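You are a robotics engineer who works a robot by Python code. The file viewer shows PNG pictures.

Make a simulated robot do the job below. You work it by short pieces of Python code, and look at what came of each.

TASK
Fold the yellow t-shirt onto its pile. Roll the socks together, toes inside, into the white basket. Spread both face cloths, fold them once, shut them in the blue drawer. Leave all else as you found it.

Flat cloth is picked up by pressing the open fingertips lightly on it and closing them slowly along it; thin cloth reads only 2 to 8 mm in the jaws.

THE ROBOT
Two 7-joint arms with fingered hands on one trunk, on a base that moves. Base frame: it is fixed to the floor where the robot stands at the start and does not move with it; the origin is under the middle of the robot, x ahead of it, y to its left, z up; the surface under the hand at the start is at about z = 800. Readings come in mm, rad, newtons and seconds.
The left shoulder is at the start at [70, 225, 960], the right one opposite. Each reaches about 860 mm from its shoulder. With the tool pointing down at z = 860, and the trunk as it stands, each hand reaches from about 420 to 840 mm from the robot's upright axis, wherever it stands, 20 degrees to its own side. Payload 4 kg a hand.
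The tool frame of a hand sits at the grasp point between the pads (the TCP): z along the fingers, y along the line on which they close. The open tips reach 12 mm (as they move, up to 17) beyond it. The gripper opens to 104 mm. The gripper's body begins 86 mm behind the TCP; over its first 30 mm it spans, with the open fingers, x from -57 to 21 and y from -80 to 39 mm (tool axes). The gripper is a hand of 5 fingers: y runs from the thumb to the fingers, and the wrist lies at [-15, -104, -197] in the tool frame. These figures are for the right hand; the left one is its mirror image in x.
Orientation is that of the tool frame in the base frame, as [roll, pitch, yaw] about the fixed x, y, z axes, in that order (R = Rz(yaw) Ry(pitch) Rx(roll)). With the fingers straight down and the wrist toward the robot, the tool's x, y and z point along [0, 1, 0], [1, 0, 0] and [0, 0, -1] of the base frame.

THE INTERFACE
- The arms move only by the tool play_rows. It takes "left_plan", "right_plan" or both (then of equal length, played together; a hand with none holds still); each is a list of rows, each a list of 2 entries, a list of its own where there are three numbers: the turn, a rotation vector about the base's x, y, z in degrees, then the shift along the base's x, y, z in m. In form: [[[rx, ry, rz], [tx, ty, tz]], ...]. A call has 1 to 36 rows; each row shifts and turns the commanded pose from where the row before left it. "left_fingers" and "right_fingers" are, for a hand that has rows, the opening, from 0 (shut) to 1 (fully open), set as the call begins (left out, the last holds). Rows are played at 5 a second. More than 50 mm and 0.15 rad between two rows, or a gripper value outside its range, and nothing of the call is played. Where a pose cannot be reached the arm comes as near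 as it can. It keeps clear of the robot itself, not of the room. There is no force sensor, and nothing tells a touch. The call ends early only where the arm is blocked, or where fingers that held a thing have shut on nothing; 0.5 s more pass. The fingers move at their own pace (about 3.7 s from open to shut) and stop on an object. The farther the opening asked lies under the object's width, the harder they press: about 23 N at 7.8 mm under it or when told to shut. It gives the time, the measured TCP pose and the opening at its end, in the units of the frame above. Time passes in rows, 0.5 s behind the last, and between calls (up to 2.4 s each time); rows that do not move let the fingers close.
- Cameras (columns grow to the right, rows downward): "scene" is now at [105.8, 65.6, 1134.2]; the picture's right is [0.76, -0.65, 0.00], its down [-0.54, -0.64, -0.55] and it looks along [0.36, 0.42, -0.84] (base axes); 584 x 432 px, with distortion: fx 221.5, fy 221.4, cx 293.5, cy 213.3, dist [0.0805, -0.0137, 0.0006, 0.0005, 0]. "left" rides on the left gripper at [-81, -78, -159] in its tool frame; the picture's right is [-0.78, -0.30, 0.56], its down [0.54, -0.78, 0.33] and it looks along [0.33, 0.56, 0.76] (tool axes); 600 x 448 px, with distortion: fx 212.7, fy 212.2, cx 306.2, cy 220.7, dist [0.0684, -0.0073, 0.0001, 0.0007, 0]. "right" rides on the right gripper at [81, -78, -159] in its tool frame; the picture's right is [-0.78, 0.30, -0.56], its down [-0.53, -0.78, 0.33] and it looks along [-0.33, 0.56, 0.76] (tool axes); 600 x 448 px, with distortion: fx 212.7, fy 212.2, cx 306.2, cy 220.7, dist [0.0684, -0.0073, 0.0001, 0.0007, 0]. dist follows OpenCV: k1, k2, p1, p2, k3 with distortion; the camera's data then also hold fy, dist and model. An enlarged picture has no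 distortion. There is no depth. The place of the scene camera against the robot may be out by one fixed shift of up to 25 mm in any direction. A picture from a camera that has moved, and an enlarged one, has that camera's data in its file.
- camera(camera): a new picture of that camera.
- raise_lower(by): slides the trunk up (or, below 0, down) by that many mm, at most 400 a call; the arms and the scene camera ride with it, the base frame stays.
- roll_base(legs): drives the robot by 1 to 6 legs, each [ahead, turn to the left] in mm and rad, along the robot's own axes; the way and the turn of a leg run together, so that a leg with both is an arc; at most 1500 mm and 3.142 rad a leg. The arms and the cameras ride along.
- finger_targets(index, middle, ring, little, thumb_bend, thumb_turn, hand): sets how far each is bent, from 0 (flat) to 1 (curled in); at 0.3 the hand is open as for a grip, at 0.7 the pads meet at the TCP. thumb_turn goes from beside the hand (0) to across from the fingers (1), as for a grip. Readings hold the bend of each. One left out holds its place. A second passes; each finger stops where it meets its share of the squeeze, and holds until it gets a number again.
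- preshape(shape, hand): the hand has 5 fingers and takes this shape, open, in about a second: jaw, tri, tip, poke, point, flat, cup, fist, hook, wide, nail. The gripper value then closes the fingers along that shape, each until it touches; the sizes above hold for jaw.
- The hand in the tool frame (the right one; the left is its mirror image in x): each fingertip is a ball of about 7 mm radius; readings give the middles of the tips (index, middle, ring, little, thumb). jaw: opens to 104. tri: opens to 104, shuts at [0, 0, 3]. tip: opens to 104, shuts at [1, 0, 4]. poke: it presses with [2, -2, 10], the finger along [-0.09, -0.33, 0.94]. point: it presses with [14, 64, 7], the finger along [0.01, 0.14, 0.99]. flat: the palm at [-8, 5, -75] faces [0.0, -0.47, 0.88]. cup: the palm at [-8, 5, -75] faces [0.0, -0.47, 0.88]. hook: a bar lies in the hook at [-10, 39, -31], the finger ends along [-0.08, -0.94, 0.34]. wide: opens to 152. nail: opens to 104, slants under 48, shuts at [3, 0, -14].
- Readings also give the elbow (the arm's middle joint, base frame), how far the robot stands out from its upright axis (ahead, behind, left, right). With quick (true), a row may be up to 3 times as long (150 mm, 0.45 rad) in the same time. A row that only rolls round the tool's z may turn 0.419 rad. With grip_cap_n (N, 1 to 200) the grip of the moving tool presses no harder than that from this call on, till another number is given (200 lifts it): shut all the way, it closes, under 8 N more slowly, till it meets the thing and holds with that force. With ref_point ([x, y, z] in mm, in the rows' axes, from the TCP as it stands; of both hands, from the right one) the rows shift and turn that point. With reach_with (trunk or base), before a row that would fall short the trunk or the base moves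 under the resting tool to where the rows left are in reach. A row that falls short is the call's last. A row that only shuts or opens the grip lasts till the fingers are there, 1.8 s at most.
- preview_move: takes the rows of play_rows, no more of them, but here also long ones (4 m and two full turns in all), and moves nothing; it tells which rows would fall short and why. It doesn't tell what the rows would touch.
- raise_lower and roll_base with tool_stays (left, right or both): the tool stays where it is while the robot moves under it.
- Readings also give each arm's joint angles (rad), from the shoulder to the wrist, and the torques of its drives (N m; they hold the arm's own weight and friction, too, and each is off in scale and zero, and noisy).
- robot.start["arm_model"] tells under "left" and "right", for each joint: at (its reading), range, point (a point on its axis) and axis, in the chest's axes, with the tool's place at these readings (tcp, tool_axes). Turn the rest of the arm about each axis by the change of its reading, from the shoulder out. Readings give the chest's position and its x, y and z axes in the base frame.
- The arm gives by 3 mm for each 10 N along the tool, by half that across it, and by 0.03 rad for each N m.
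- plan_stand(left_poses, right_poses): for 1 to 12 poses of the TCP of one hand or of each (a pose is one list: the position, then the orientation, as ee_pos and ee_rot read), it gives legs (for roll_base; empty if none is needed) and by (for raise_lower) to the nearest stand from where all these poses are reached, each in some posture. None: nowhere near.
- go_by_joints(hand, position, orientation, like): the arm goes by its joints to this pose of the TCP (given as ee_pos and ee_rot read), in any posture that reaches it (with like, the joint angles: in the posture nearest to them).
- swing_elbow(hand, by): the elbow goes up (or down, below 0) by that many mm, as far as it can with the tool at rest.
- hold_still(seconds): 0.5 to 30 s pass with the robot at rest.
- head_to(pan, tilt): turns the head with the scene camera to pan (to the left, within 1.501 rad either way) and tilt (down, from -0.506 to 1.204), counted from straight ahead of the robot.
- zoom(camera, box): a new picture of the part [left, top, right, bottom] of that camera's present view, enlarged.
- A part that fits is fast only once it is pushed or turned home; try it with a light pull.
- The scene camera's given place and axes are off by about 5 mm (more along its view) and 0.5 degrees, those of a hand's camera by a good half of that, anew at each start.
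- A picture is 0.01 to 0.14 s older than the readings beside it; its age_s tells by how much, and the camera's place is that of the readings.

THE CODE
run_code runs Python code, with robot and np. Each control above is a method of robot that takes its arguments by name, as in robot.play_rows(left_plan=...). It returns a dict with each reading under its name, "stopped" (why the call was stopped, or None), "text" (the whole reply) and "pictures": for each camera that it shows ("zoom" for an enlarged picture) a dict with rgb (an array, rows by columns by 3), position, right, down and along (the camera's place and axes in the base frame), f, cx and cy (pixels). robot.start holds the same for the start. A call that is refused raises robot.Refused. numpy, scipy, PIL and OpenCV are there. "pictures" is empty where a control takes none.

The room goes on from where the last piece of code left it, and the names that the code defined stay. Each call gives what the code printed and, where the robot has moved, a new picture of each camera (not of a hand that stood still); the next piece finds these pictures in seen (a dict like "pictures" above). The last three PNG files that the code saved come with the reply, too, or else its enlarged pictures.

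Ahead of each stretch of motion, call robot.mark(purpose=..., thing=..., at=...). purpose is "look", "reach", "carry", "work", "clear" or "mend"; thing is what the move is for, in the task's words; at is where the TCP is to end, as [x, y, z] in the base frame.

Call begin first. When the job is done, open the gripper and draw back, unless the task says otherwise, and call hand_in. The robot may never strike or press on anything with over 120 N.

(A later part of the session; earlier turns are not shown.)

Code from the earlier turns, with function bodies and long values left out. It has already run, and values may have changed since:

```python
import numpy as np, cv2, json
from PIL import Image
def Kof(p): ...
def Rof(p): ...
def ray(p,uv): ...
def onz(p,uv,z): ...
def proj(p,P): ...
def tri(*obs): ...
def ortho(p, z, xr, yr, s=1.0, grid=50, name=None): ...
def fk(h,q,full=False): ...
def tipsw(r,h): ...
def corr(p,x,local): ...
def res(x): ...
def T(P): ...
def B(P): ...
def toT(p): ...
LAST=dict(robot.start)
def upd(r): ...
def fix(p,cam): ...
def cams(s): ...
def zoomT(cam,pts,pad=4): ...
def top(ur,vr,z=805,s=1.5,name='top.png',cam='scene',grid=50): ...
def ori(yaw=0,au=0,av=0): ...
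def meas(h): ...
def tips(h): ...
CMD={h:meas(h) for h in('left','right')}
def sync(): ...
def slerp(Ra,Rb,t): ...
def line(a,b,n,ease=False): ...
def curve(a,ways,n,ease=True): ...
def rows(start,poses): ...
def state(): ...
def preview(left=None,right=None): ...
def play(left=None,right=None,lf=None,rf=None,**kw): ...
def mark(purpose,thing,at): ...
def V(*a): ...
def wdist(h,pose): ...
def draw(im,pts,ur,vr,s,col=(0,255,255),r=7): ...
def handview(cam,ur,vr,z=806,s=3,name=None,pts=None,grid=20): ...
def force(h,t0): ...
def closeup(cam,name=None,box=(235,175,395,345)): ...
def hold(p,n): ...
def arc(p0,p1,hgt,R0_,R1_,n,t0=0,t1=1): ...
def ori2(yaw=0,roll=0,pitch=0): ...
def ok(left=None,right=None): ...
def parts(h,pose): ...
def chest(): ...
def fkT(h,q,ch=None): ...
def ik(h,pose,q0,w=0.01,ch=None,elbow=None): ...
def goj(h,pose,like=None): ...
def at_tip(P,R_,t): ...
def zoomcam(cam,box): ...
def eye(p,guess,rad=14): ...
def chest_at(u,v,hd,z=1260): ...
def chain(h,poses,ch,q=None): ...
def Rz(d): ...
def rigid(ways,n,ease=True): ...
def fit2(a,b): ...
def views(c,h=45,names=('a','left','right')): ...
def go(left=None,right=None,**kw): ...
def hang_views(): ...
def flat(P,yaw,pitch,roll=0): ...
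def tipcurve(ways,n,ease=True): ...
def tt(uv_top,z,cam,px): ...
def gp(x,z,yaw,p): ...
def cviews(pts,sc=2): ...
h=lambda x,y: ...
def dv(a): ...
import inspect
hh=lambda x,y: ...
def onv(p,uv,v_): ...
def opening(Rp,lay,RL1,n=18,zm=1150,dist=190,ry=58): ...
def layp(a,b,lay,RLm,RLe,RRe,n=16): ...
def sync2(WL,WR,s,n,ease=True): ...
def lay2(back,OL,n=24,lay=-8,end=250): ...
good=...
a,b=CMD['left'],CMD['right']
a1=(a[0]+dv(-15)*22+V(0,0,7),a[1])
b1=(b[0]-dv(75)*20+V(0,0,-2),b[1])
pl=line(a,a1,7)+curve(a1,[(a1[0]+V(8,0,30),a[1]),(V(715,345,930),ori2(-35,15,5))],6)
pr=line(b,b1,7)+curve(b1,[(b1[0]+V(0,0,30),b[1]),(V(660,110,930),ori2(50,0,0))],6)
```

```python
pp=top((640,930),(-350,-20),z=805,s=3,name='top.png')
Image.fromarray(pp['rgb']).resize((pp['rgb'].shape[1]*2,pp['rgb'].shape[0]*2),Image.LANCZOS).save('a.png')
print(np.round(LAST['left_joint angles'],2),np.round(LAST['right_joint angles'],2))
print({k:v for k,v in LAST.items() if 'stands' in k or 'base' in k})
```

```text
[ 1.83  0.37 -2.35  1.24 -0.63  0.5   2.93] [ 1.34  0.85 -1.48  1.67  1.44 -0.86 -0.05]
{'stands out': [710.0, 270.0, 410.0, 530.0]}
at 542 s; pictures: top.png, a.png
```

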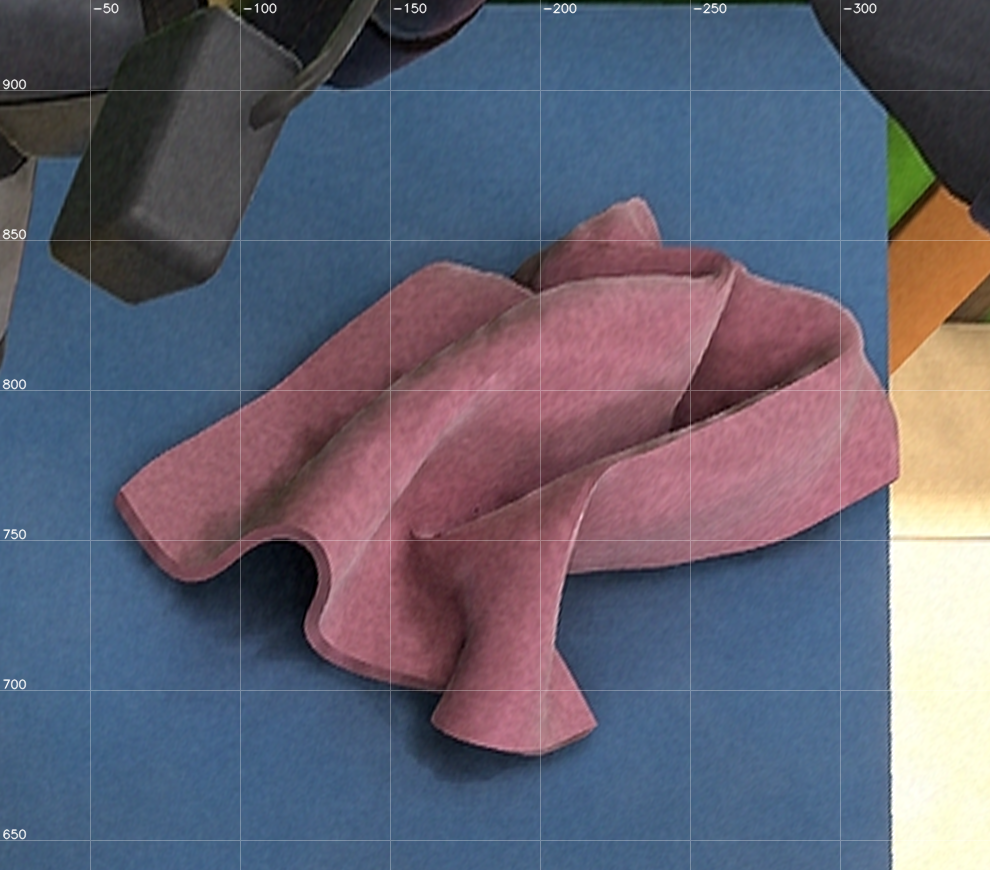

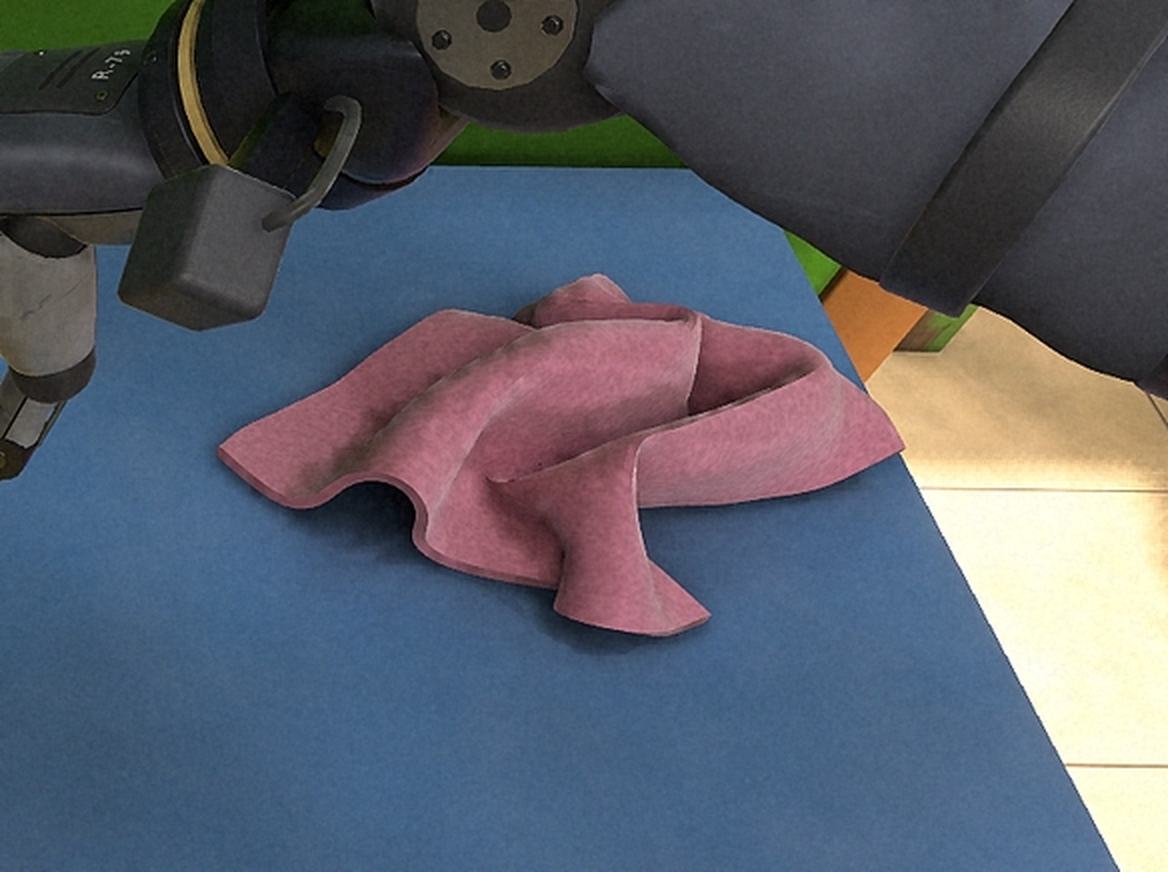

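```python
ps=fix(robot.camera(camera='scene')['pictures']['scene'],'scene')
print('leg foot',onz(ps,(392,326),0).round(),onz(ps,(395,318),0).round(),onz(ps,(205,325),0).round())
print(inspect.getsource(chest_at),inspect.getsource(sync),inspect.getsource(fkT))
def wd(hn,pose,base,hd,z):
    sg=1 if hn=='left' else -1
    S_=V(*base,z)+70*dv(hd)+sg*225*dv(hd+90)
    return round(np.linalg.norm(pose[0]+pose[1]@V(sg*15,-137,-241)-S_))
for hd in(-28,-33,-38):
    print(hd,[wd('left',(V(775,-103,812),ori2(y,0,0)),(78,257),hd,1205) for y in(-55,-45)],wd('right',(V(682,-195,825),ori2(-20,0,-50)),(78,257),hd,1205),wd('right',(V(682,-195,820),ori2(10,0,-10)),(78,257),hd,1205))
```

```text
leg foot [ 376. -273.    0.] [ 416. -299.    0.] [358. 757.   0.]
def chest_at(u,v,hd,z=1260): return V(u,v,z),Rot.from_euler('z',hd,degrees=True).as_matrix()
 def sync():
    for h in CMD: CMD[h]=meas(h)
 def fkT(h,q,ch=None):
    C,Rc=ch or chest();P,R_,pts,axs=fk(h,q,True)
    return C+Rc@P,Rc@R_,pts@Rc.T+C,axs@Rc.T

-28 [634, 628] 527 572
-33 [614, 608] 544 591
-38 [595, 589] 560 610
at 542 s; pictures: none, as the robot has not moved
```

```python
mark('reach','pink face cloth',V(652,-36,930))
upd(robot.roll_base(legs=[[0,-0.611]]));sync();state()
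print(chest()[0].round(),np.degrees(np.arctan2(chest()[1][1,0],chest()[1][0,0])).round(1))
vw=cviews([(660,-40,805),(660,-250,805),(830,-60,850),(830,-300,850)],2)
```

```text
left at [652.2 -36.8 928.3] err [0. 0. 0.] rot err [0. 0. 0.] gap 40.6 bend [0.53, 0.54, 0.95, 0.96, 0.54, 1.0] elbow [ 576.  320. 1268.]
right at [ 468.5 -196.8  929.2] err [0. 0. 0.] rot err [0. 0. 0.] gap 39.8 bend [0.54, 0.54, 0.95, 0.96, 0.55, 1.0] elbow [  66. -290. 1152.]
[  79.  258. 1204.] -34.2
at 545 s; pictures: scene, right, left, a.png, left.png, right.png
```

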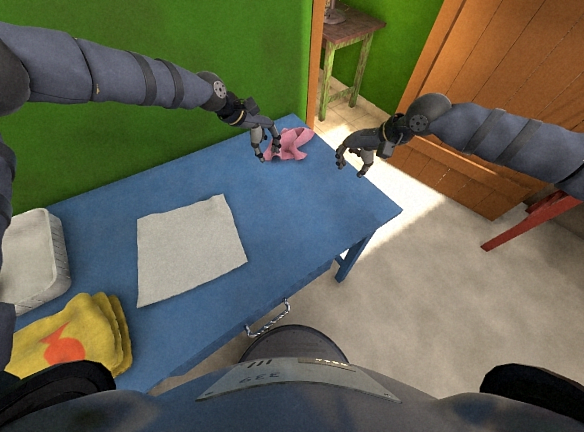

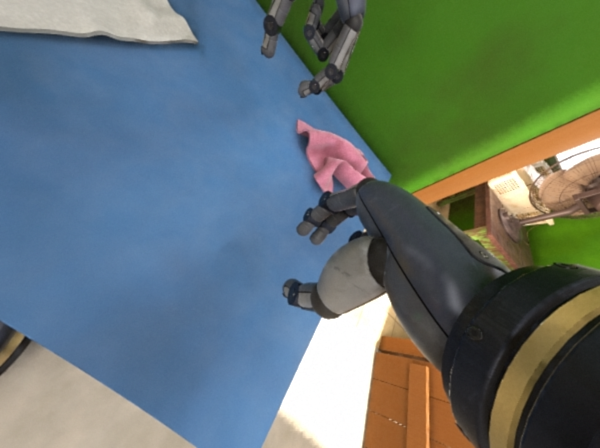

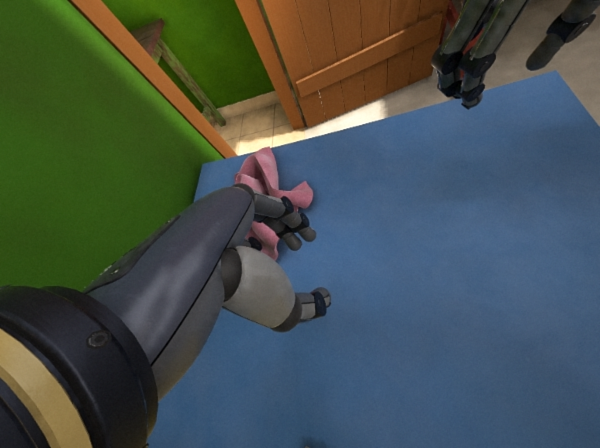

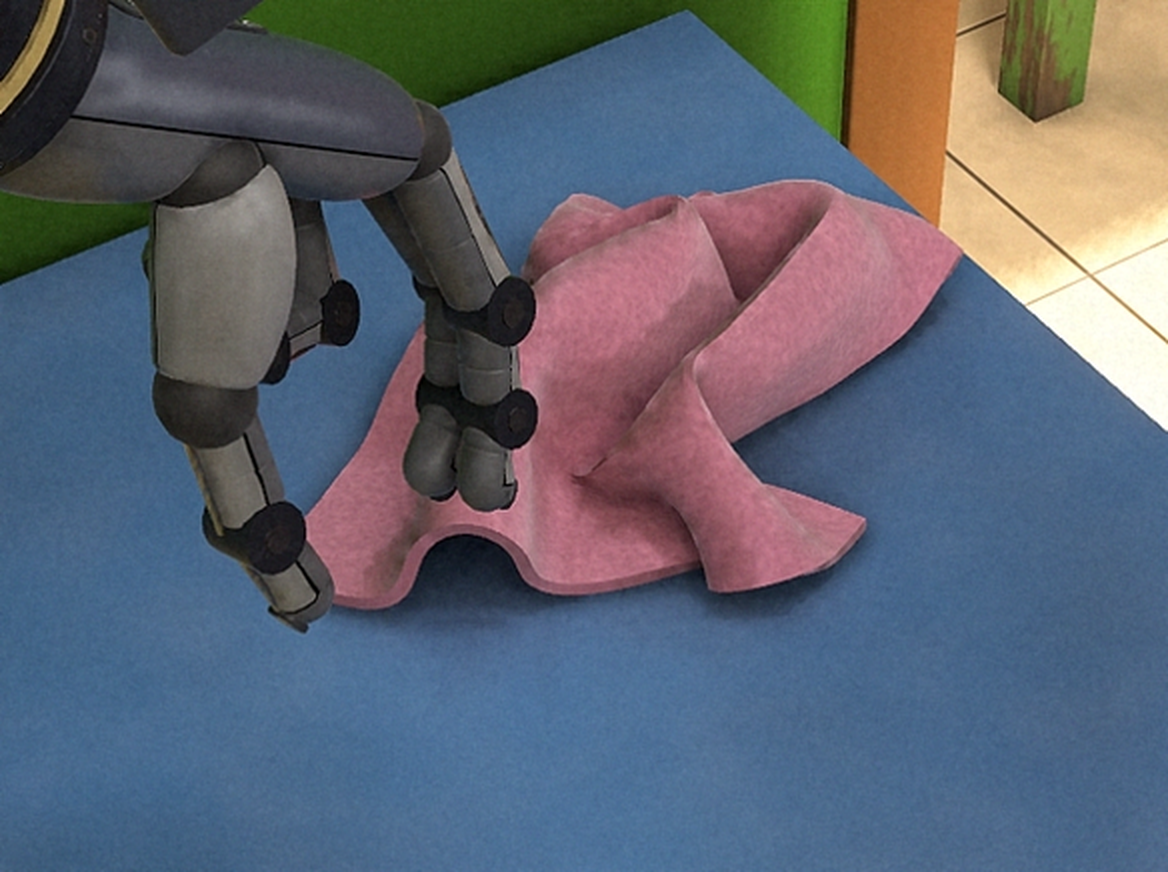

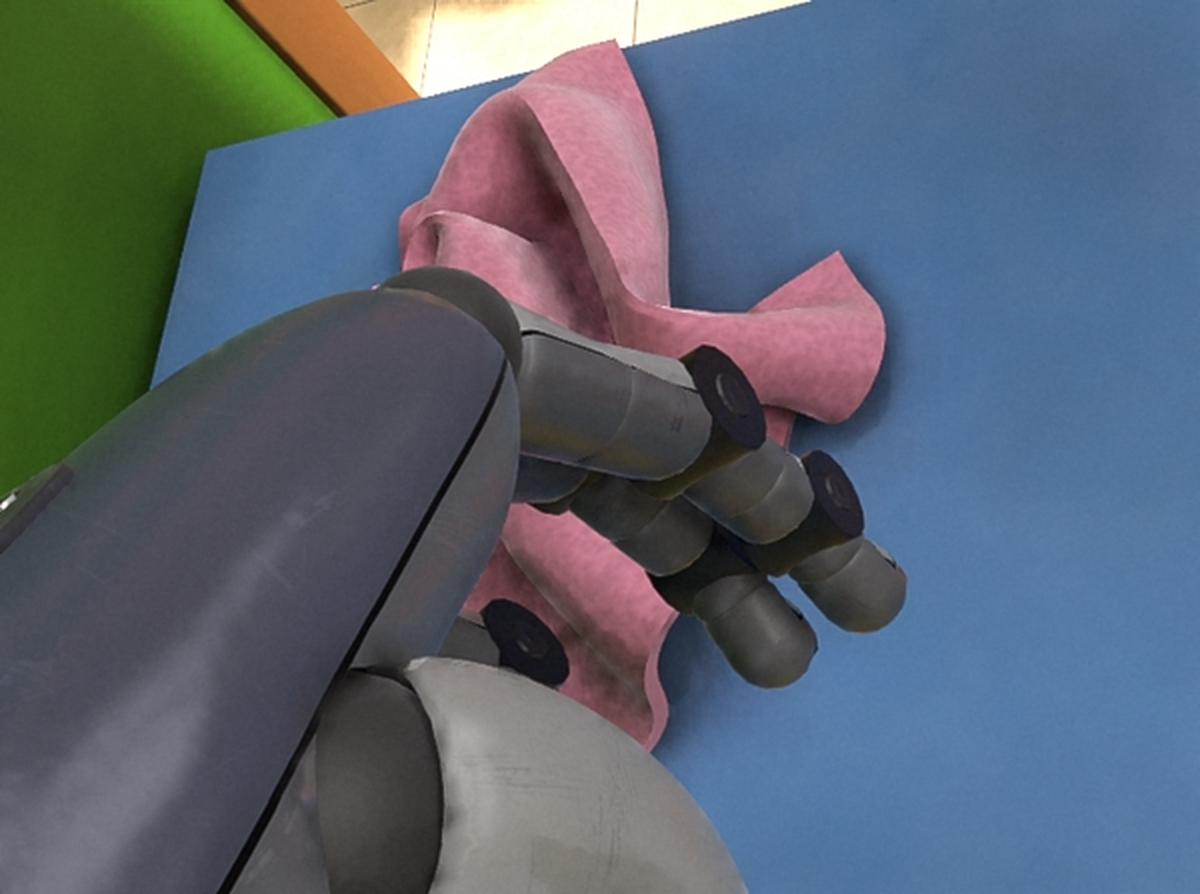

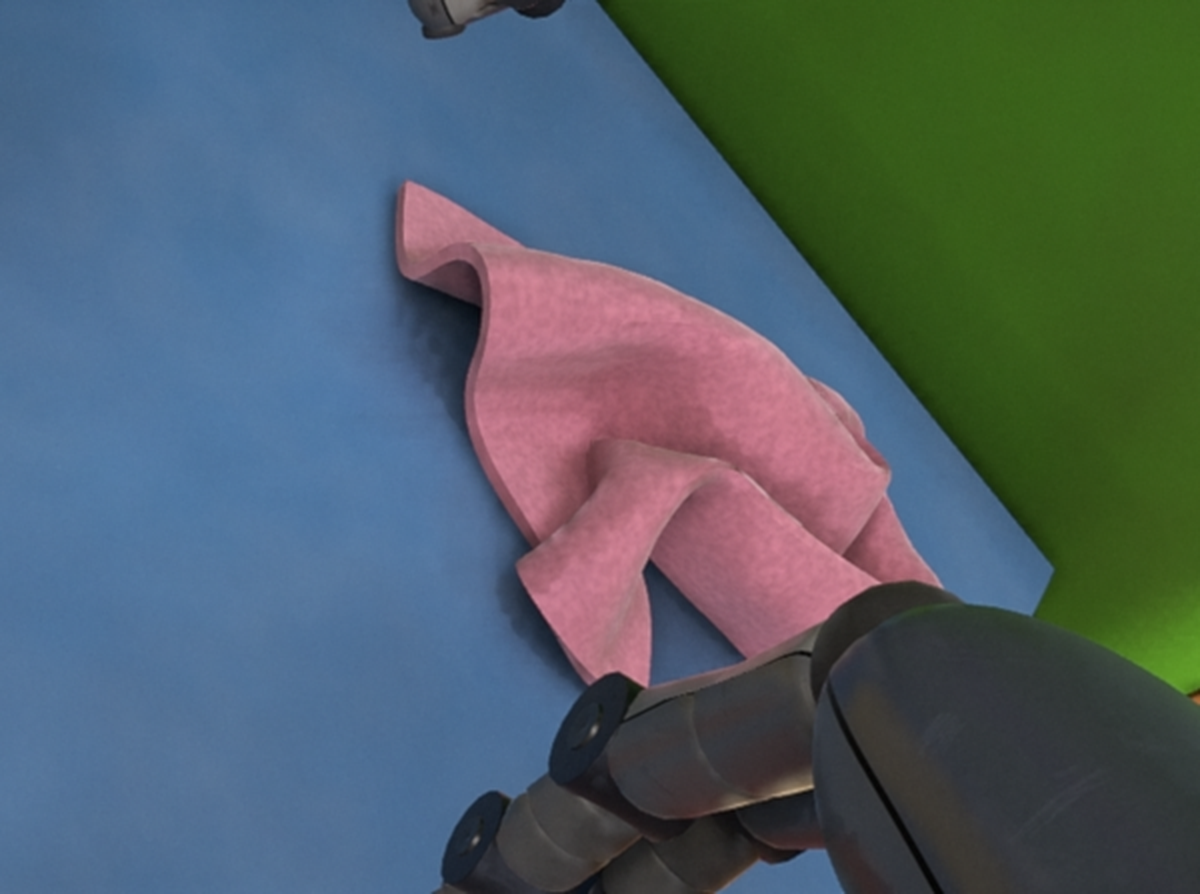

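```python
s_,l_,r_=vw['scene'],vw['left'],vw['right']
print('P2',tri((s_,hh(865,522)),(l_,hh(838,251))),tri((pp,hh(710,615)),(l_,hh(838,251))))
print('P1',tri((pp,hh(218,452)),(r_,hh(406,181))),onz(r_,hh(406,181),805).round(),onz(pp,hh(218,452),805).round())
print('nose',tri((s_,hh(712,590)),(l_,hh(835,423)),(r_,hh(517,566))))
print('hemmid',tri((s_,hh(825,568)),(l_,hh(880,312))))
print('valley',tri((s_,hh(765,486)),(l_,hh(752,310)),(r_,hh(643,572))))
print('peak',tri((s_,hh(692,360)),(l_,hh(630,300)),(r_,hh(722,465))))
print('hem flat',[onz(r_,hh(*q),804).round() for q in((535,540),(480,450),(468,400),(400,265))])
print('tunnel1',tri((s_,hh(470,528)),(r_,hh(468,246)),(l_,hh(665,625))))
print('left edge',[onz(r_,hh(*q),805).round() for q in((406,181),(470,216),(522,245))],[onz(pp,hh(*q),805).round() for q in((250,425),(330,385),(430,315),(285,503))])
print('P3',tri((s_,hh(962,255)),(l_,hh(616,41))))
```

```text
P2 (array([ 692.8, -216. ,  803.8]), [1.2, 1.2]) (array([ 696.2, -225.9,  794.4]), [1.2, 1.2])
P1 (array([760.4, -57.2, 810.9]), [1.7, 1.7]) [771. -56. 805.] [764. -59. 805.]
nose (array([ 693.6, -160.3,  804.9]), [0.5, 0.5, 0.1])
hemmid (array([ 679.6, -191.1,  807.9]), [0.5, 0.5])
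valley (array([ 708.7, -186.8,  823.5]), [3.7, 2.8, 1.8])
peak (array([ 733. , -178.9,  851.4]), [0.8, 0.5, 1.1])
hem flat [array([ 708., -159.,  804.]), array([ 716., -129.,  804.]), array([ 727., -117.,  804.]), array([744., -75., 804.])]
tunnel1 (array([718.5, -92. , 845.2]), [2.7, 2.4, 2.8])
left edge [array([771., -56., 805.]), array([785., -75., 805.]), array([796., -91., 805.])] [array([778., -74., 805.]), array([ 800., -110.,  805.]), array([ 839., -159.,  805.]), array([738., -79., 805.])]
P3 (array([ 763.1, -303.5,  816.9]), [1.4, 1.4])
at 545 s; pictures: none, as the robot has not moved
```

```python
GL=(V(777,-100,812),ori2(-55,0,0));PL=(V(772,-94,880),GL[1])
qL=np.array(LAST['left_joint angles'])
print(ok(left=curve(CMD['left'],[PL,GL],14)))
for q0 in ([1.6,.4,-1.5,.8,1.6,-.8,.0],[1.5,.2,-1.0,.8,1.2,-1.0,0]):
    q1,e=ik('left',PL,q0);print(q1.round(2),e)
    for t in np.linspace(0,1,7):
        P_,R_,pts,_=fkT('left',qL+(q1-qL)*t);print('  ',P_.round(),R_[:,2].round(2),pts[3].round())
for y,r in((85,45),(80,50),(70,45),(75,40)):
    G=(V(692,-188,815),ori2(y,r,0));print(y,r,wdist('right',G),parts('right',G),ok(right=curve(CMD['right'],[(G[0]-G[1][:,2]*60,G[1]),G],16)))
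```

```text
['left hand would fall short: row 13 (row 13: the arm is stretched; short by 14.0 mm and 0.0 rad; the last pose is in reach with the trunk moved by -50.0 mm; with reach_wit']
[ 1.38  0.15 -1.63  0.56  1.49 -0.72  0.08] 4.05055900046764e-06
   [652. -37. 928.] [-0.28 -0.01 -0.96] [ 577.  321. 1268.]
   [ 673. -120.  973.] [-0.16 -0.33 -0.93] [ 576.  306. 1248.]
   [ 722. -167. 1012.] [ 0.04 -0.52 -0.85] [ 573.  292. 1227.]
   [ 780. -174. 1022.] [ 0.25 -0.52 -0.81] [ 569.  279. 1206.]
   [ 819. -151.  993.] [ 0.34 -0.36 -0.87] [ 563.  267. 1184.]
   [ 818. -118.  937.] [ 0.24 -0.15 -0.96] [ 556.  256. 1162.]
   [772. -94. 880.] [ 0.  0. -1.] [ 547.  247. 1141.]
[ 1.25  0.13 -1.14  0.56  1.07 -0.85  0.03] 3.0865390324901133e-06
   [652. -37. 928.] [-0.28 -0.01 -0.96] [ 577.  321. 1268.]
   [ 665. -139.  990.] [-0.13 -0.37 -0.92] [ 576.  303. 1243.]
   [ 710. -195. 1048.] [ 0.09 -0.6  -0.8 ] [ 572.  287. 1216.]
   [ 773. -201. 1069.] [ 0.32 -0.6  -0.73] [ 567.  274. 1190.]
   [ 822. -171. 1035.] [ 0.42 -0.41 -0.81] [ 559.  262. 1163.]
   [ 824. -129.  960.] [ 0.29 -0.17 -0.94] [ 549.  253. 1136.]
   [772. -94. 880.] [ 0.  0. -1.] [ 538.  246. 1109.]
85 45 649 {'cam': array([ 516., -251.,  870.]), 'wrist': array([ 521., -311.,  996.])} ['right hand would fall short: row 15, 16 (row 15: the arm is stretched; short by 17.0 mm and 0.0 rad; the last pose is in reach with the trunk moved by -150.0 mm; with rea']
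80 50 625 {'cam': array([ 507., -235.,  855.]), 'wrist': array([ 496., -293.,  981.])} ['right hand would fall short: row 16 (row 16: the arm is stretched; short by 14.0 mm and 0.0 rad; the last pose is in reach with the trunk moved by -50.0 mm; with reach_wi']
70 45 604 {'cam': array([ 506., -203.,  870.]), 'wrist': array([ 495., -262.,  996.])} ['every row is in reach']
75 40 629 {'cam': array([ 513., -221.,  885.]), 'wrist': array([ 518., -283., 1009.])} ['right hand would fall short: row 16 (row 16: joint 4 at its end (1 is at the shoulder); short by 16.0 mm and 0.0 rad; the last pose is in reach with the trunk moved by -5']
at 545 s; pictures: scene
```

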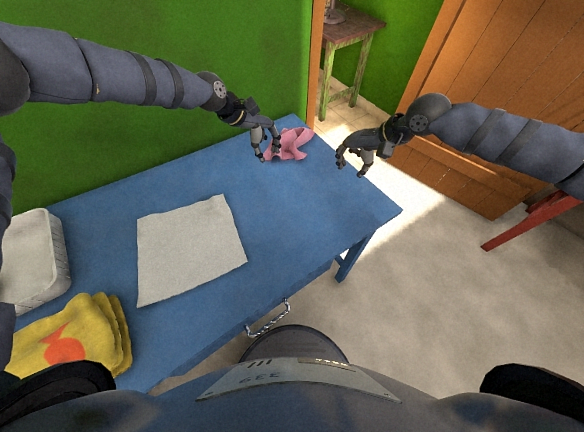

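```python
mark('reach','pink face cloth',CMD['left'][0])
upd(robot.raise_lower(by=-70,tool_stays='both'));sync();state();print(chest()[0].round())
GL=(V(777,-100,812),ori2(-55,0,0));PL=(V(772,-94,875),GL[1])
GR=(V(692,-188,815),ori2(78,47,0));PR=(GR[0]-GR[1][:,2]*55,GR[1])
print(wdist('left',GL),wdist('right',GR))
pl=curve(CMD['left'],[PL,GL],12);pr=curve(CMD['right'],[PR,GR],12)
lay=-30;M1=V(660,-135,1095);M2=V(470,-25,816)
def pair(M,half,RL,RR,lay=lay): return (M+dv(lay+90)*half,RL),(M-dv(lay+90)*half,RR)
w1=pair(M1,88,ori2(-45,0,0),ori2(60,10,0));w2=pair(M2,88,ori2(-40,0,0),ori2(55,0,0))
l2,r2=sync2([GL,w1[0],w2[0]],[GR,w1[1],w2[1]],[0,.5,1],24)
print(ok(pl,pr));print(ok(pl+l2,pr+r2))
print(np.round(LAST['left_joint angles'],2))
```

```text
left at [652.  -37.3 929.6] err [0. 0. 0.] rot err [0. 0. 0.] gap 40.6 bend [0.53, 0.54, 0.95, 0.96, 0.54, 1.0] elbow [ 568.  332. 1240.]
right at [ 468.5 -197.7  930.4] err [0. 0. 0.] rot err [0. 0. 0.] gap 39.8 bend [0.54, 0.54, 0.95, 0.96, 0.55, 1.0] elbow [  66. -293. 1110.]
[  78.  257. 1134.]
595 603
['left hand would fall short: row 8 (row 8: joint 3, 7 at its end (1 is at the shoulder); short by 5.0 mm and 0.035 rad; another posture of the arm reaches the last pose; w']
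['left hand would fall short: row 8, 14, 15, 16, 17, 18, 19, 20, 21, 22, 23, 24, 25, 26, 27, 28, 29, 30, 31, 32, 33, 34, 35, 36 (row 8: joint 3, 7 at its end (1 is at the s', 'right hand would fall short: row 23, 24 (row 23: the arm is stretched; short by 6.0 mm and 0.035 rad; another posture of the arm reaches the last pose; with reach_with th']
[ 1.96  0.39 -2.33  1.27 -0.61  0.61  2.96]
at 546 s; pictures: scene
```

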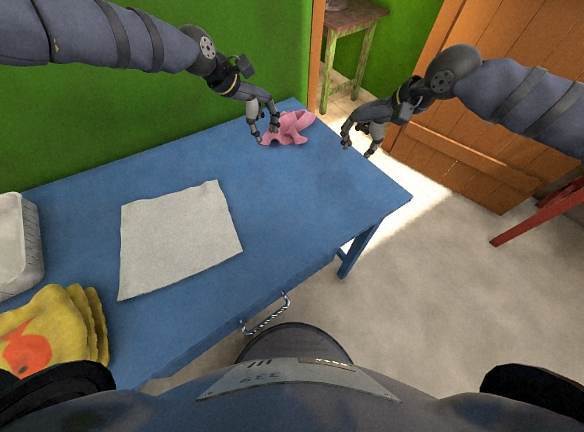

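```python
qL=np.array(LAST['left_joint angles'])
q1,e=ik('left',PL,[1.6,.3,-1.8,.8,1.7,-.8,.1]);print(q1.round(2),e)
path=[fkT('left',qL+(q1-qL)*t) for t in np.linspace(0,1,9)]
print([p[0].round().tolist() for p in path])
assert max(p[0][0] for p in path)<860 and min(p[0][2] for p in path)>868
mark('reach','pink face cloth',GL[0])
goj('left',PL,like=q1);state();print(np.round(LAST['left_joint angles'],2))
mark('reach','pink face cloth',GR[0])
RL_=(V(775,-98,845),GL[1])
go(left=line(CMD['left'],RL_,8,True),right=curve(CMD['right'],[(V(570,-190,890),ori2(55,25,0)),PR],12)[:0] or None,lf=0.45) if False else None
pr=curve(CMD['right'],[(V(570,-190,892),ori2(52,25,0)),PR],12)
go(left=line(CMD['left'],RL_,12,True),right=pr,lf=0.45,rf=0.3)
state();print(tips('left').round()[[0,1,4]],tips('right').round()[[0,1,4]])
vw=cviews([(670,-40,805),(670,-240,805),(820,-60,850),(800,-240,850)],2)
```

```text
[ 1.55  0.2  -1.83  0.68  1.67 -0.75  0.15] 1.4103810696642038e-06
[[652.0, -37.0, 929.0], [661.0, -99.0, 961.0], [689.0, -145.0, 994.0], [731.0, -169.0, 1017.0], [777.0, -171.0, 1020.0], [812.0, -156.0, 1000.0], [826.0, -133.0, 962.0], [811.0, -110.0, 915.0], [772.0, -94.0, 875.0]]
left at [771.6 -94.  874.9] err [-0.4 -0.  -0.1] rot err [-0.1  0.   0.2] gap 40.6 bend [0.53, 0.54, 0.95, 0.96, 0.54, 1.0] elbow [ 560.  261. 1120.]
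right at [ 467.9 -197.2  929.1] err [-0.7  0.5 -1.3] rot err [0. 0. 0.] gap 39.8 bend [0.54, 0.54, 0.95, 0.96, 0.55, 1.0] elbow [  65. -293. 1110.]
[ 1.54  0.2  -1.78  0.69  1.62 -0.76  0.17]
left at [774.7 -98.1 845. ] err [-0.3 -0.1  0. ] rot err [-0.1  0.   0.3] gap 44.9 bend [0.52, 0.52, 0.95, 0.96, 0.53, 1.0] elbow [ 551.  247. 1099.]
right at [ 652.4 -179.6  850.5] err [-0.3  0.  -2. ] rot err [-0.1 -0.1 -0. ] gap 31.3 bend [0.58, 0.58, 0.95, 0.96, 0.58, 1.0] elbow [ 191. -216. 1013.]
[[ 785. -128.  842.]
 [ 799. -117.  841.]
 [ 757.  -74.  841.]] [[ 654. -156.  842.]
 [ 666. -159.  855.]
 [ 650. -204.  848.]]
at 553 s; pictures: scene, right, left, a.png, left.png, right.png
```

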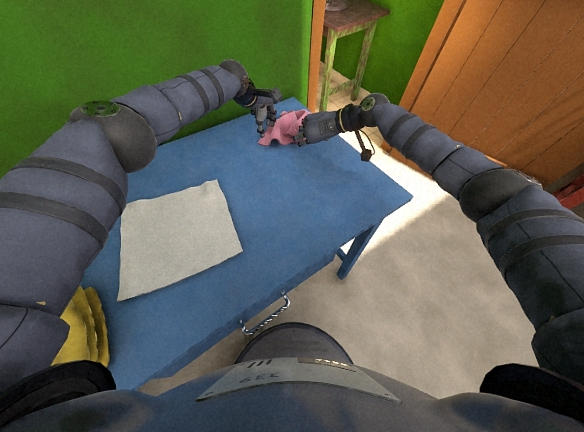

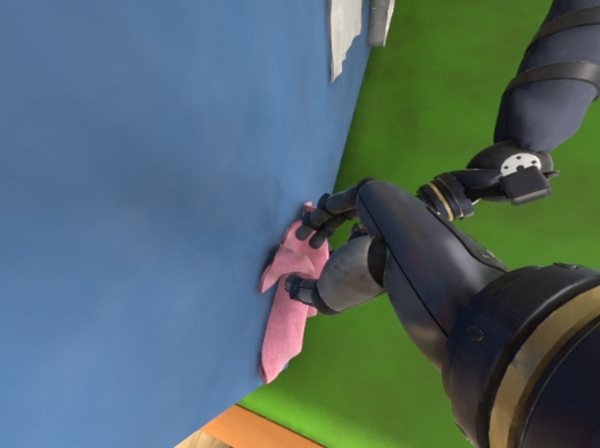

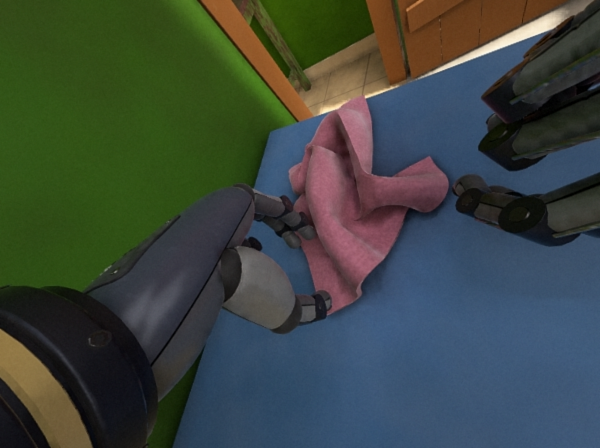

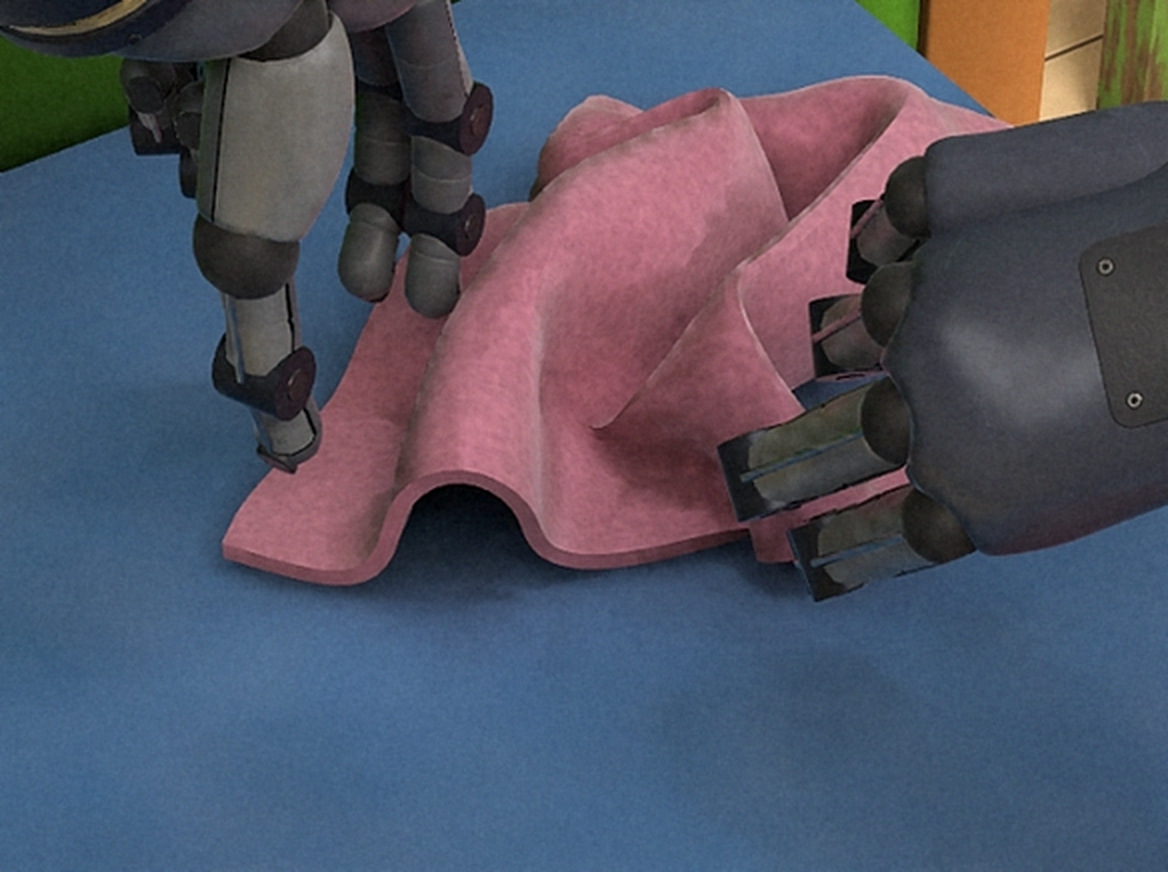

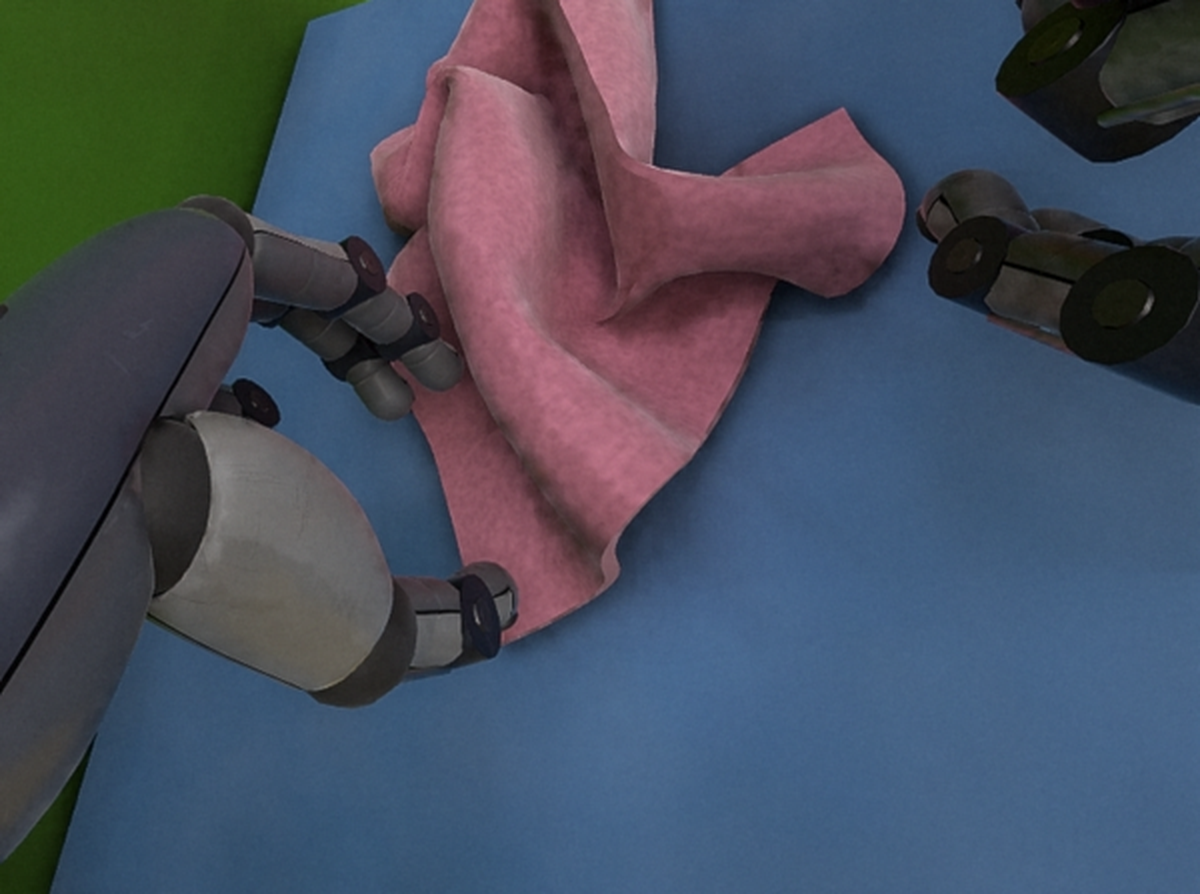

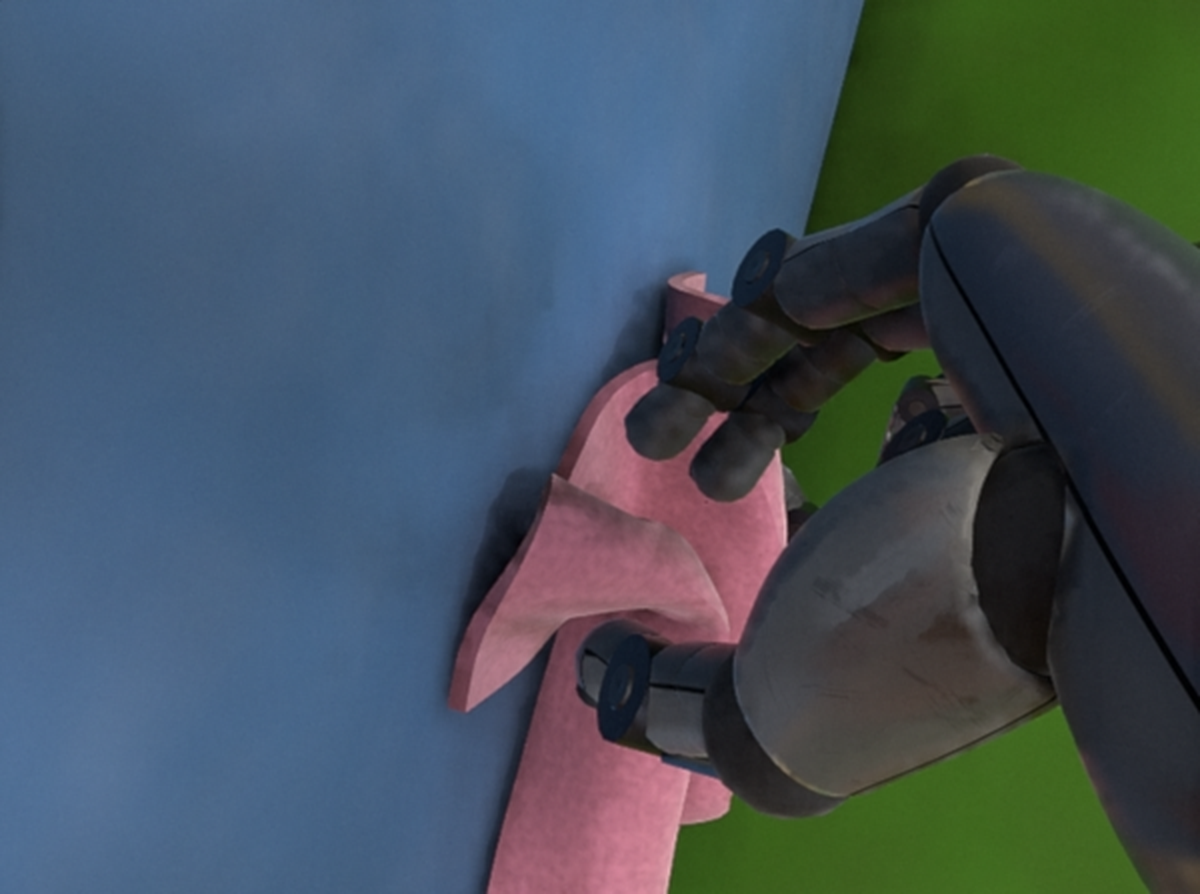

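```python
s_,l_,r_=vw['scene'],vw['left'],vw['right']
print('P2',tri((l_,hh(843,108)),(r_,hh(467,712))))
print('nose',tri((l_,hh(830,297)),(r_,hh(553,476)),(s_,hh(757,562))))
print('P1',onz(s_,hh(224,545),808).round(),onz(l_,hh(505,645),806).round())
print('edge',[onz(l_,hh(*q),806).round().tolist() for q in((462,560),(440,470),(415,415),(388,275))])
print('edge s',[onz(s_,hh(*q),806).round().tolist() for q in((262,483),(325,405),(350,360),(405,255))])
im=ortho(l_,806,(650,850),(-240,-40),4,grid=20)
def dot(im,P_,ur,vr,s,col,r=7): cv2.circle(im,(int((vr[1]-P_[1])*s),int((ur[1]-P_[0])*s)),int(r*s),col,1,cv2.LINE_AA)
for hn,G in(('left',GL),('right',GR)):
    for i in(0,1,4):
        X=tips(hn)[i]-meas(hn)[0]+G[0];print(hn,i,X.round());dot(im,X,(650,850),(-240,-40),4,(255,255,0))
Image.fromarray(im).save('top.png')
```

```text
P2 (array([ 691.5, -216.7,  807.1]), [0.7, 0.7])
nose (array([ 691.9, -159.9,  807.6]), [0.7, 1.7, 1.6])
P1 [767. -55. 808.] [766. -57. 806.]
edge [[785.0, -76.0, 806.0], [799.0, -102.0, 806.0], [814.0, -119.0, 806.0], [841.0, -171.0, 806.0]]
edge s [[784.0, -75.0, 806.0], [801.0, -102.0, 806.0], [813.0, -116.0, 806.0], [842.0, -150.0, 806.0]]
left 0 [ 787. -130.  809.]
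left 1 [ 802. -119.  808.]
left 4 [760. -75. 808.]
right 0 [ 694. -164.  807.]
right 1 [ 706. -167.  819.]
right 4 [ 690. -212.  813.]
at 553 s; pictures: top.png
```

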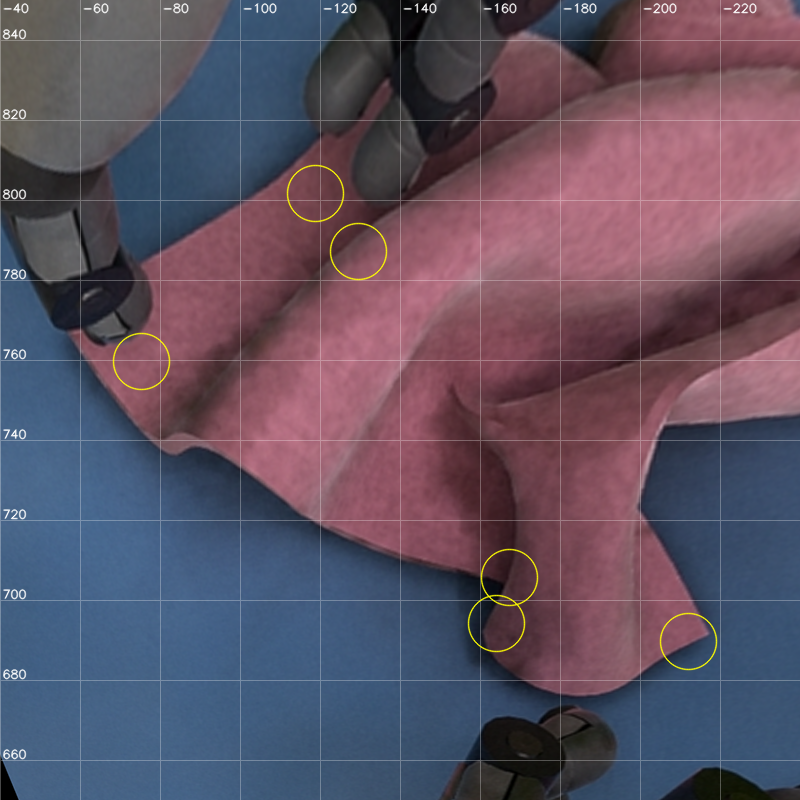

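```python
RR_=ori2(80,47,-6)
GR=(V(694,-207,812)-RR_@V(0,-21,3),RR_)
print(GR[0].round(),[(GR[0]+RR_@V(*t)).round() for t in((6,20,4),(-11,20,4),(0,-21,3))],wdist('right',GR),parts('right',GR))
GL=(V(779.5,-98.5,812),ori2(-55,0,0))
pr=curve(CMD['right'],[(GR[0]+V(-10,2,20),RR_),GR],7)
pl=curve(CMD['left'],[(GL[0]+V(2,2,14),GL[1]),GL],7)
mark('reach','pink face cloth',GR[0])
go(pl,pr,rf=0.25)
state();print(tips('left').round()[[0,1,4]],tips('right').round()[[0,1,4]])
vw=cviews([(670,-40,805),(670,-240,805),(820,-60,850),(800,-240,850)],2)
```

```text
[ 695. -186.  816.] [array([ 698., -166.,  811.]), array([ 709., -169.,  824.]), array([ 694., -207.,  812.])] 622 {'cam': array([ 512., -238.,  857.]), 'wrist': array([ 505., -310.,  976.])}
['right hand would fall short: row 7 (row 7: joint 4 at its end (1 is at the shoulder); short by 4.0 mm and 0.0 rad; the last pose is in reach with the trunk moved by -50.0']
Traceback (most recent call last):
  File "code197", line 8, in <module>
    go(pl,pr,rf=0.25)
    ~~^^^^^^^^^^^^^^^
  File "code87", line 4, in go
    if o!=['every row is in reach']: print(o);raise RuntimeError('not in reach')
                                              ^^^^^^^^^^^^^^^^^^^^^^^^^^^^^^^^^^
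RuntimeError: not in reach
at 553 s; pictures: scene
```

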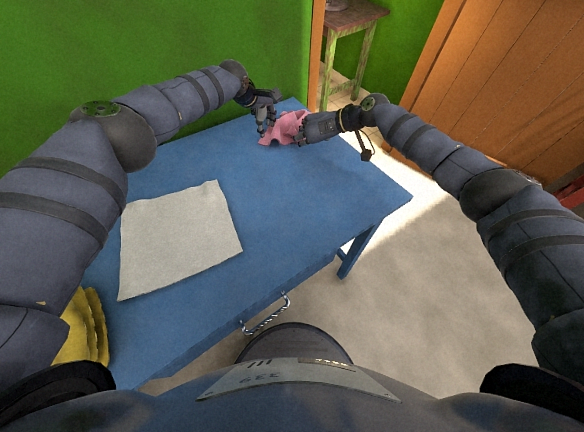

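```python
RR_=ori2(76,48,-5)
GR=(V(692,-207,812)-RR_@V(0,-21,3),RR_)
print(GR[0].round(),[(GR[0]+RR_@V(*t)).round() for t in((6,20,4),(-11,20,4),(0,-21,3))],wdist('right',GR),parts('right',GR))
pr=curve(CMD['right'],[(GR[0]+V(-10,2,20),RR_),GR],7)
go(pl,pr,rf=0.25)
state();print(tips('left').round()[[0,1,4]],tips('right').round()[[0,1,4]])
vw=cviews([(670,-40,805),(670,-240,805),(820,-60,850),(800,-240,850)],2)
```

```text
[ 695. -186.  816.] [array([ 699., -166.,  810.]), array([ 710., -170.,  823.]), array([ 692., -207.,  812.])] 604 {'cam': array([ 508., -224.,  855.]), 'wrist': array([ 494., -292.,  976.])}
left at [779.2 -97.7 814.7] err [-0.3  0.8  2.7] rot err [-0.3 -0.2  0.3] gap 46.6 bend [0.52, 0.52, 0.95, 0.96, 0.52, 1.0] elbow [ 538.  231. 1076.]
right at [ 694.1 -184.7  817.7] err [-0.8  1.6  1.9] rot err [ 0.  -0.2  0. ] gap 24.3 bend [0.6, 0.6, 0.95, 0.96, 0.61, 1.0] elbow [ 248. -160. 1009.]
[[ 789. -128.  812.]
 [ 804. -117.  811.]
 [ 762.  -73.  811.]] [[ 697. -165.  812.]
 [ 707. -167.  824.]
 [ 692. -206.  814.]]
at 555 s; pictures: scene, right, left, a.png, left.png, right.png
```

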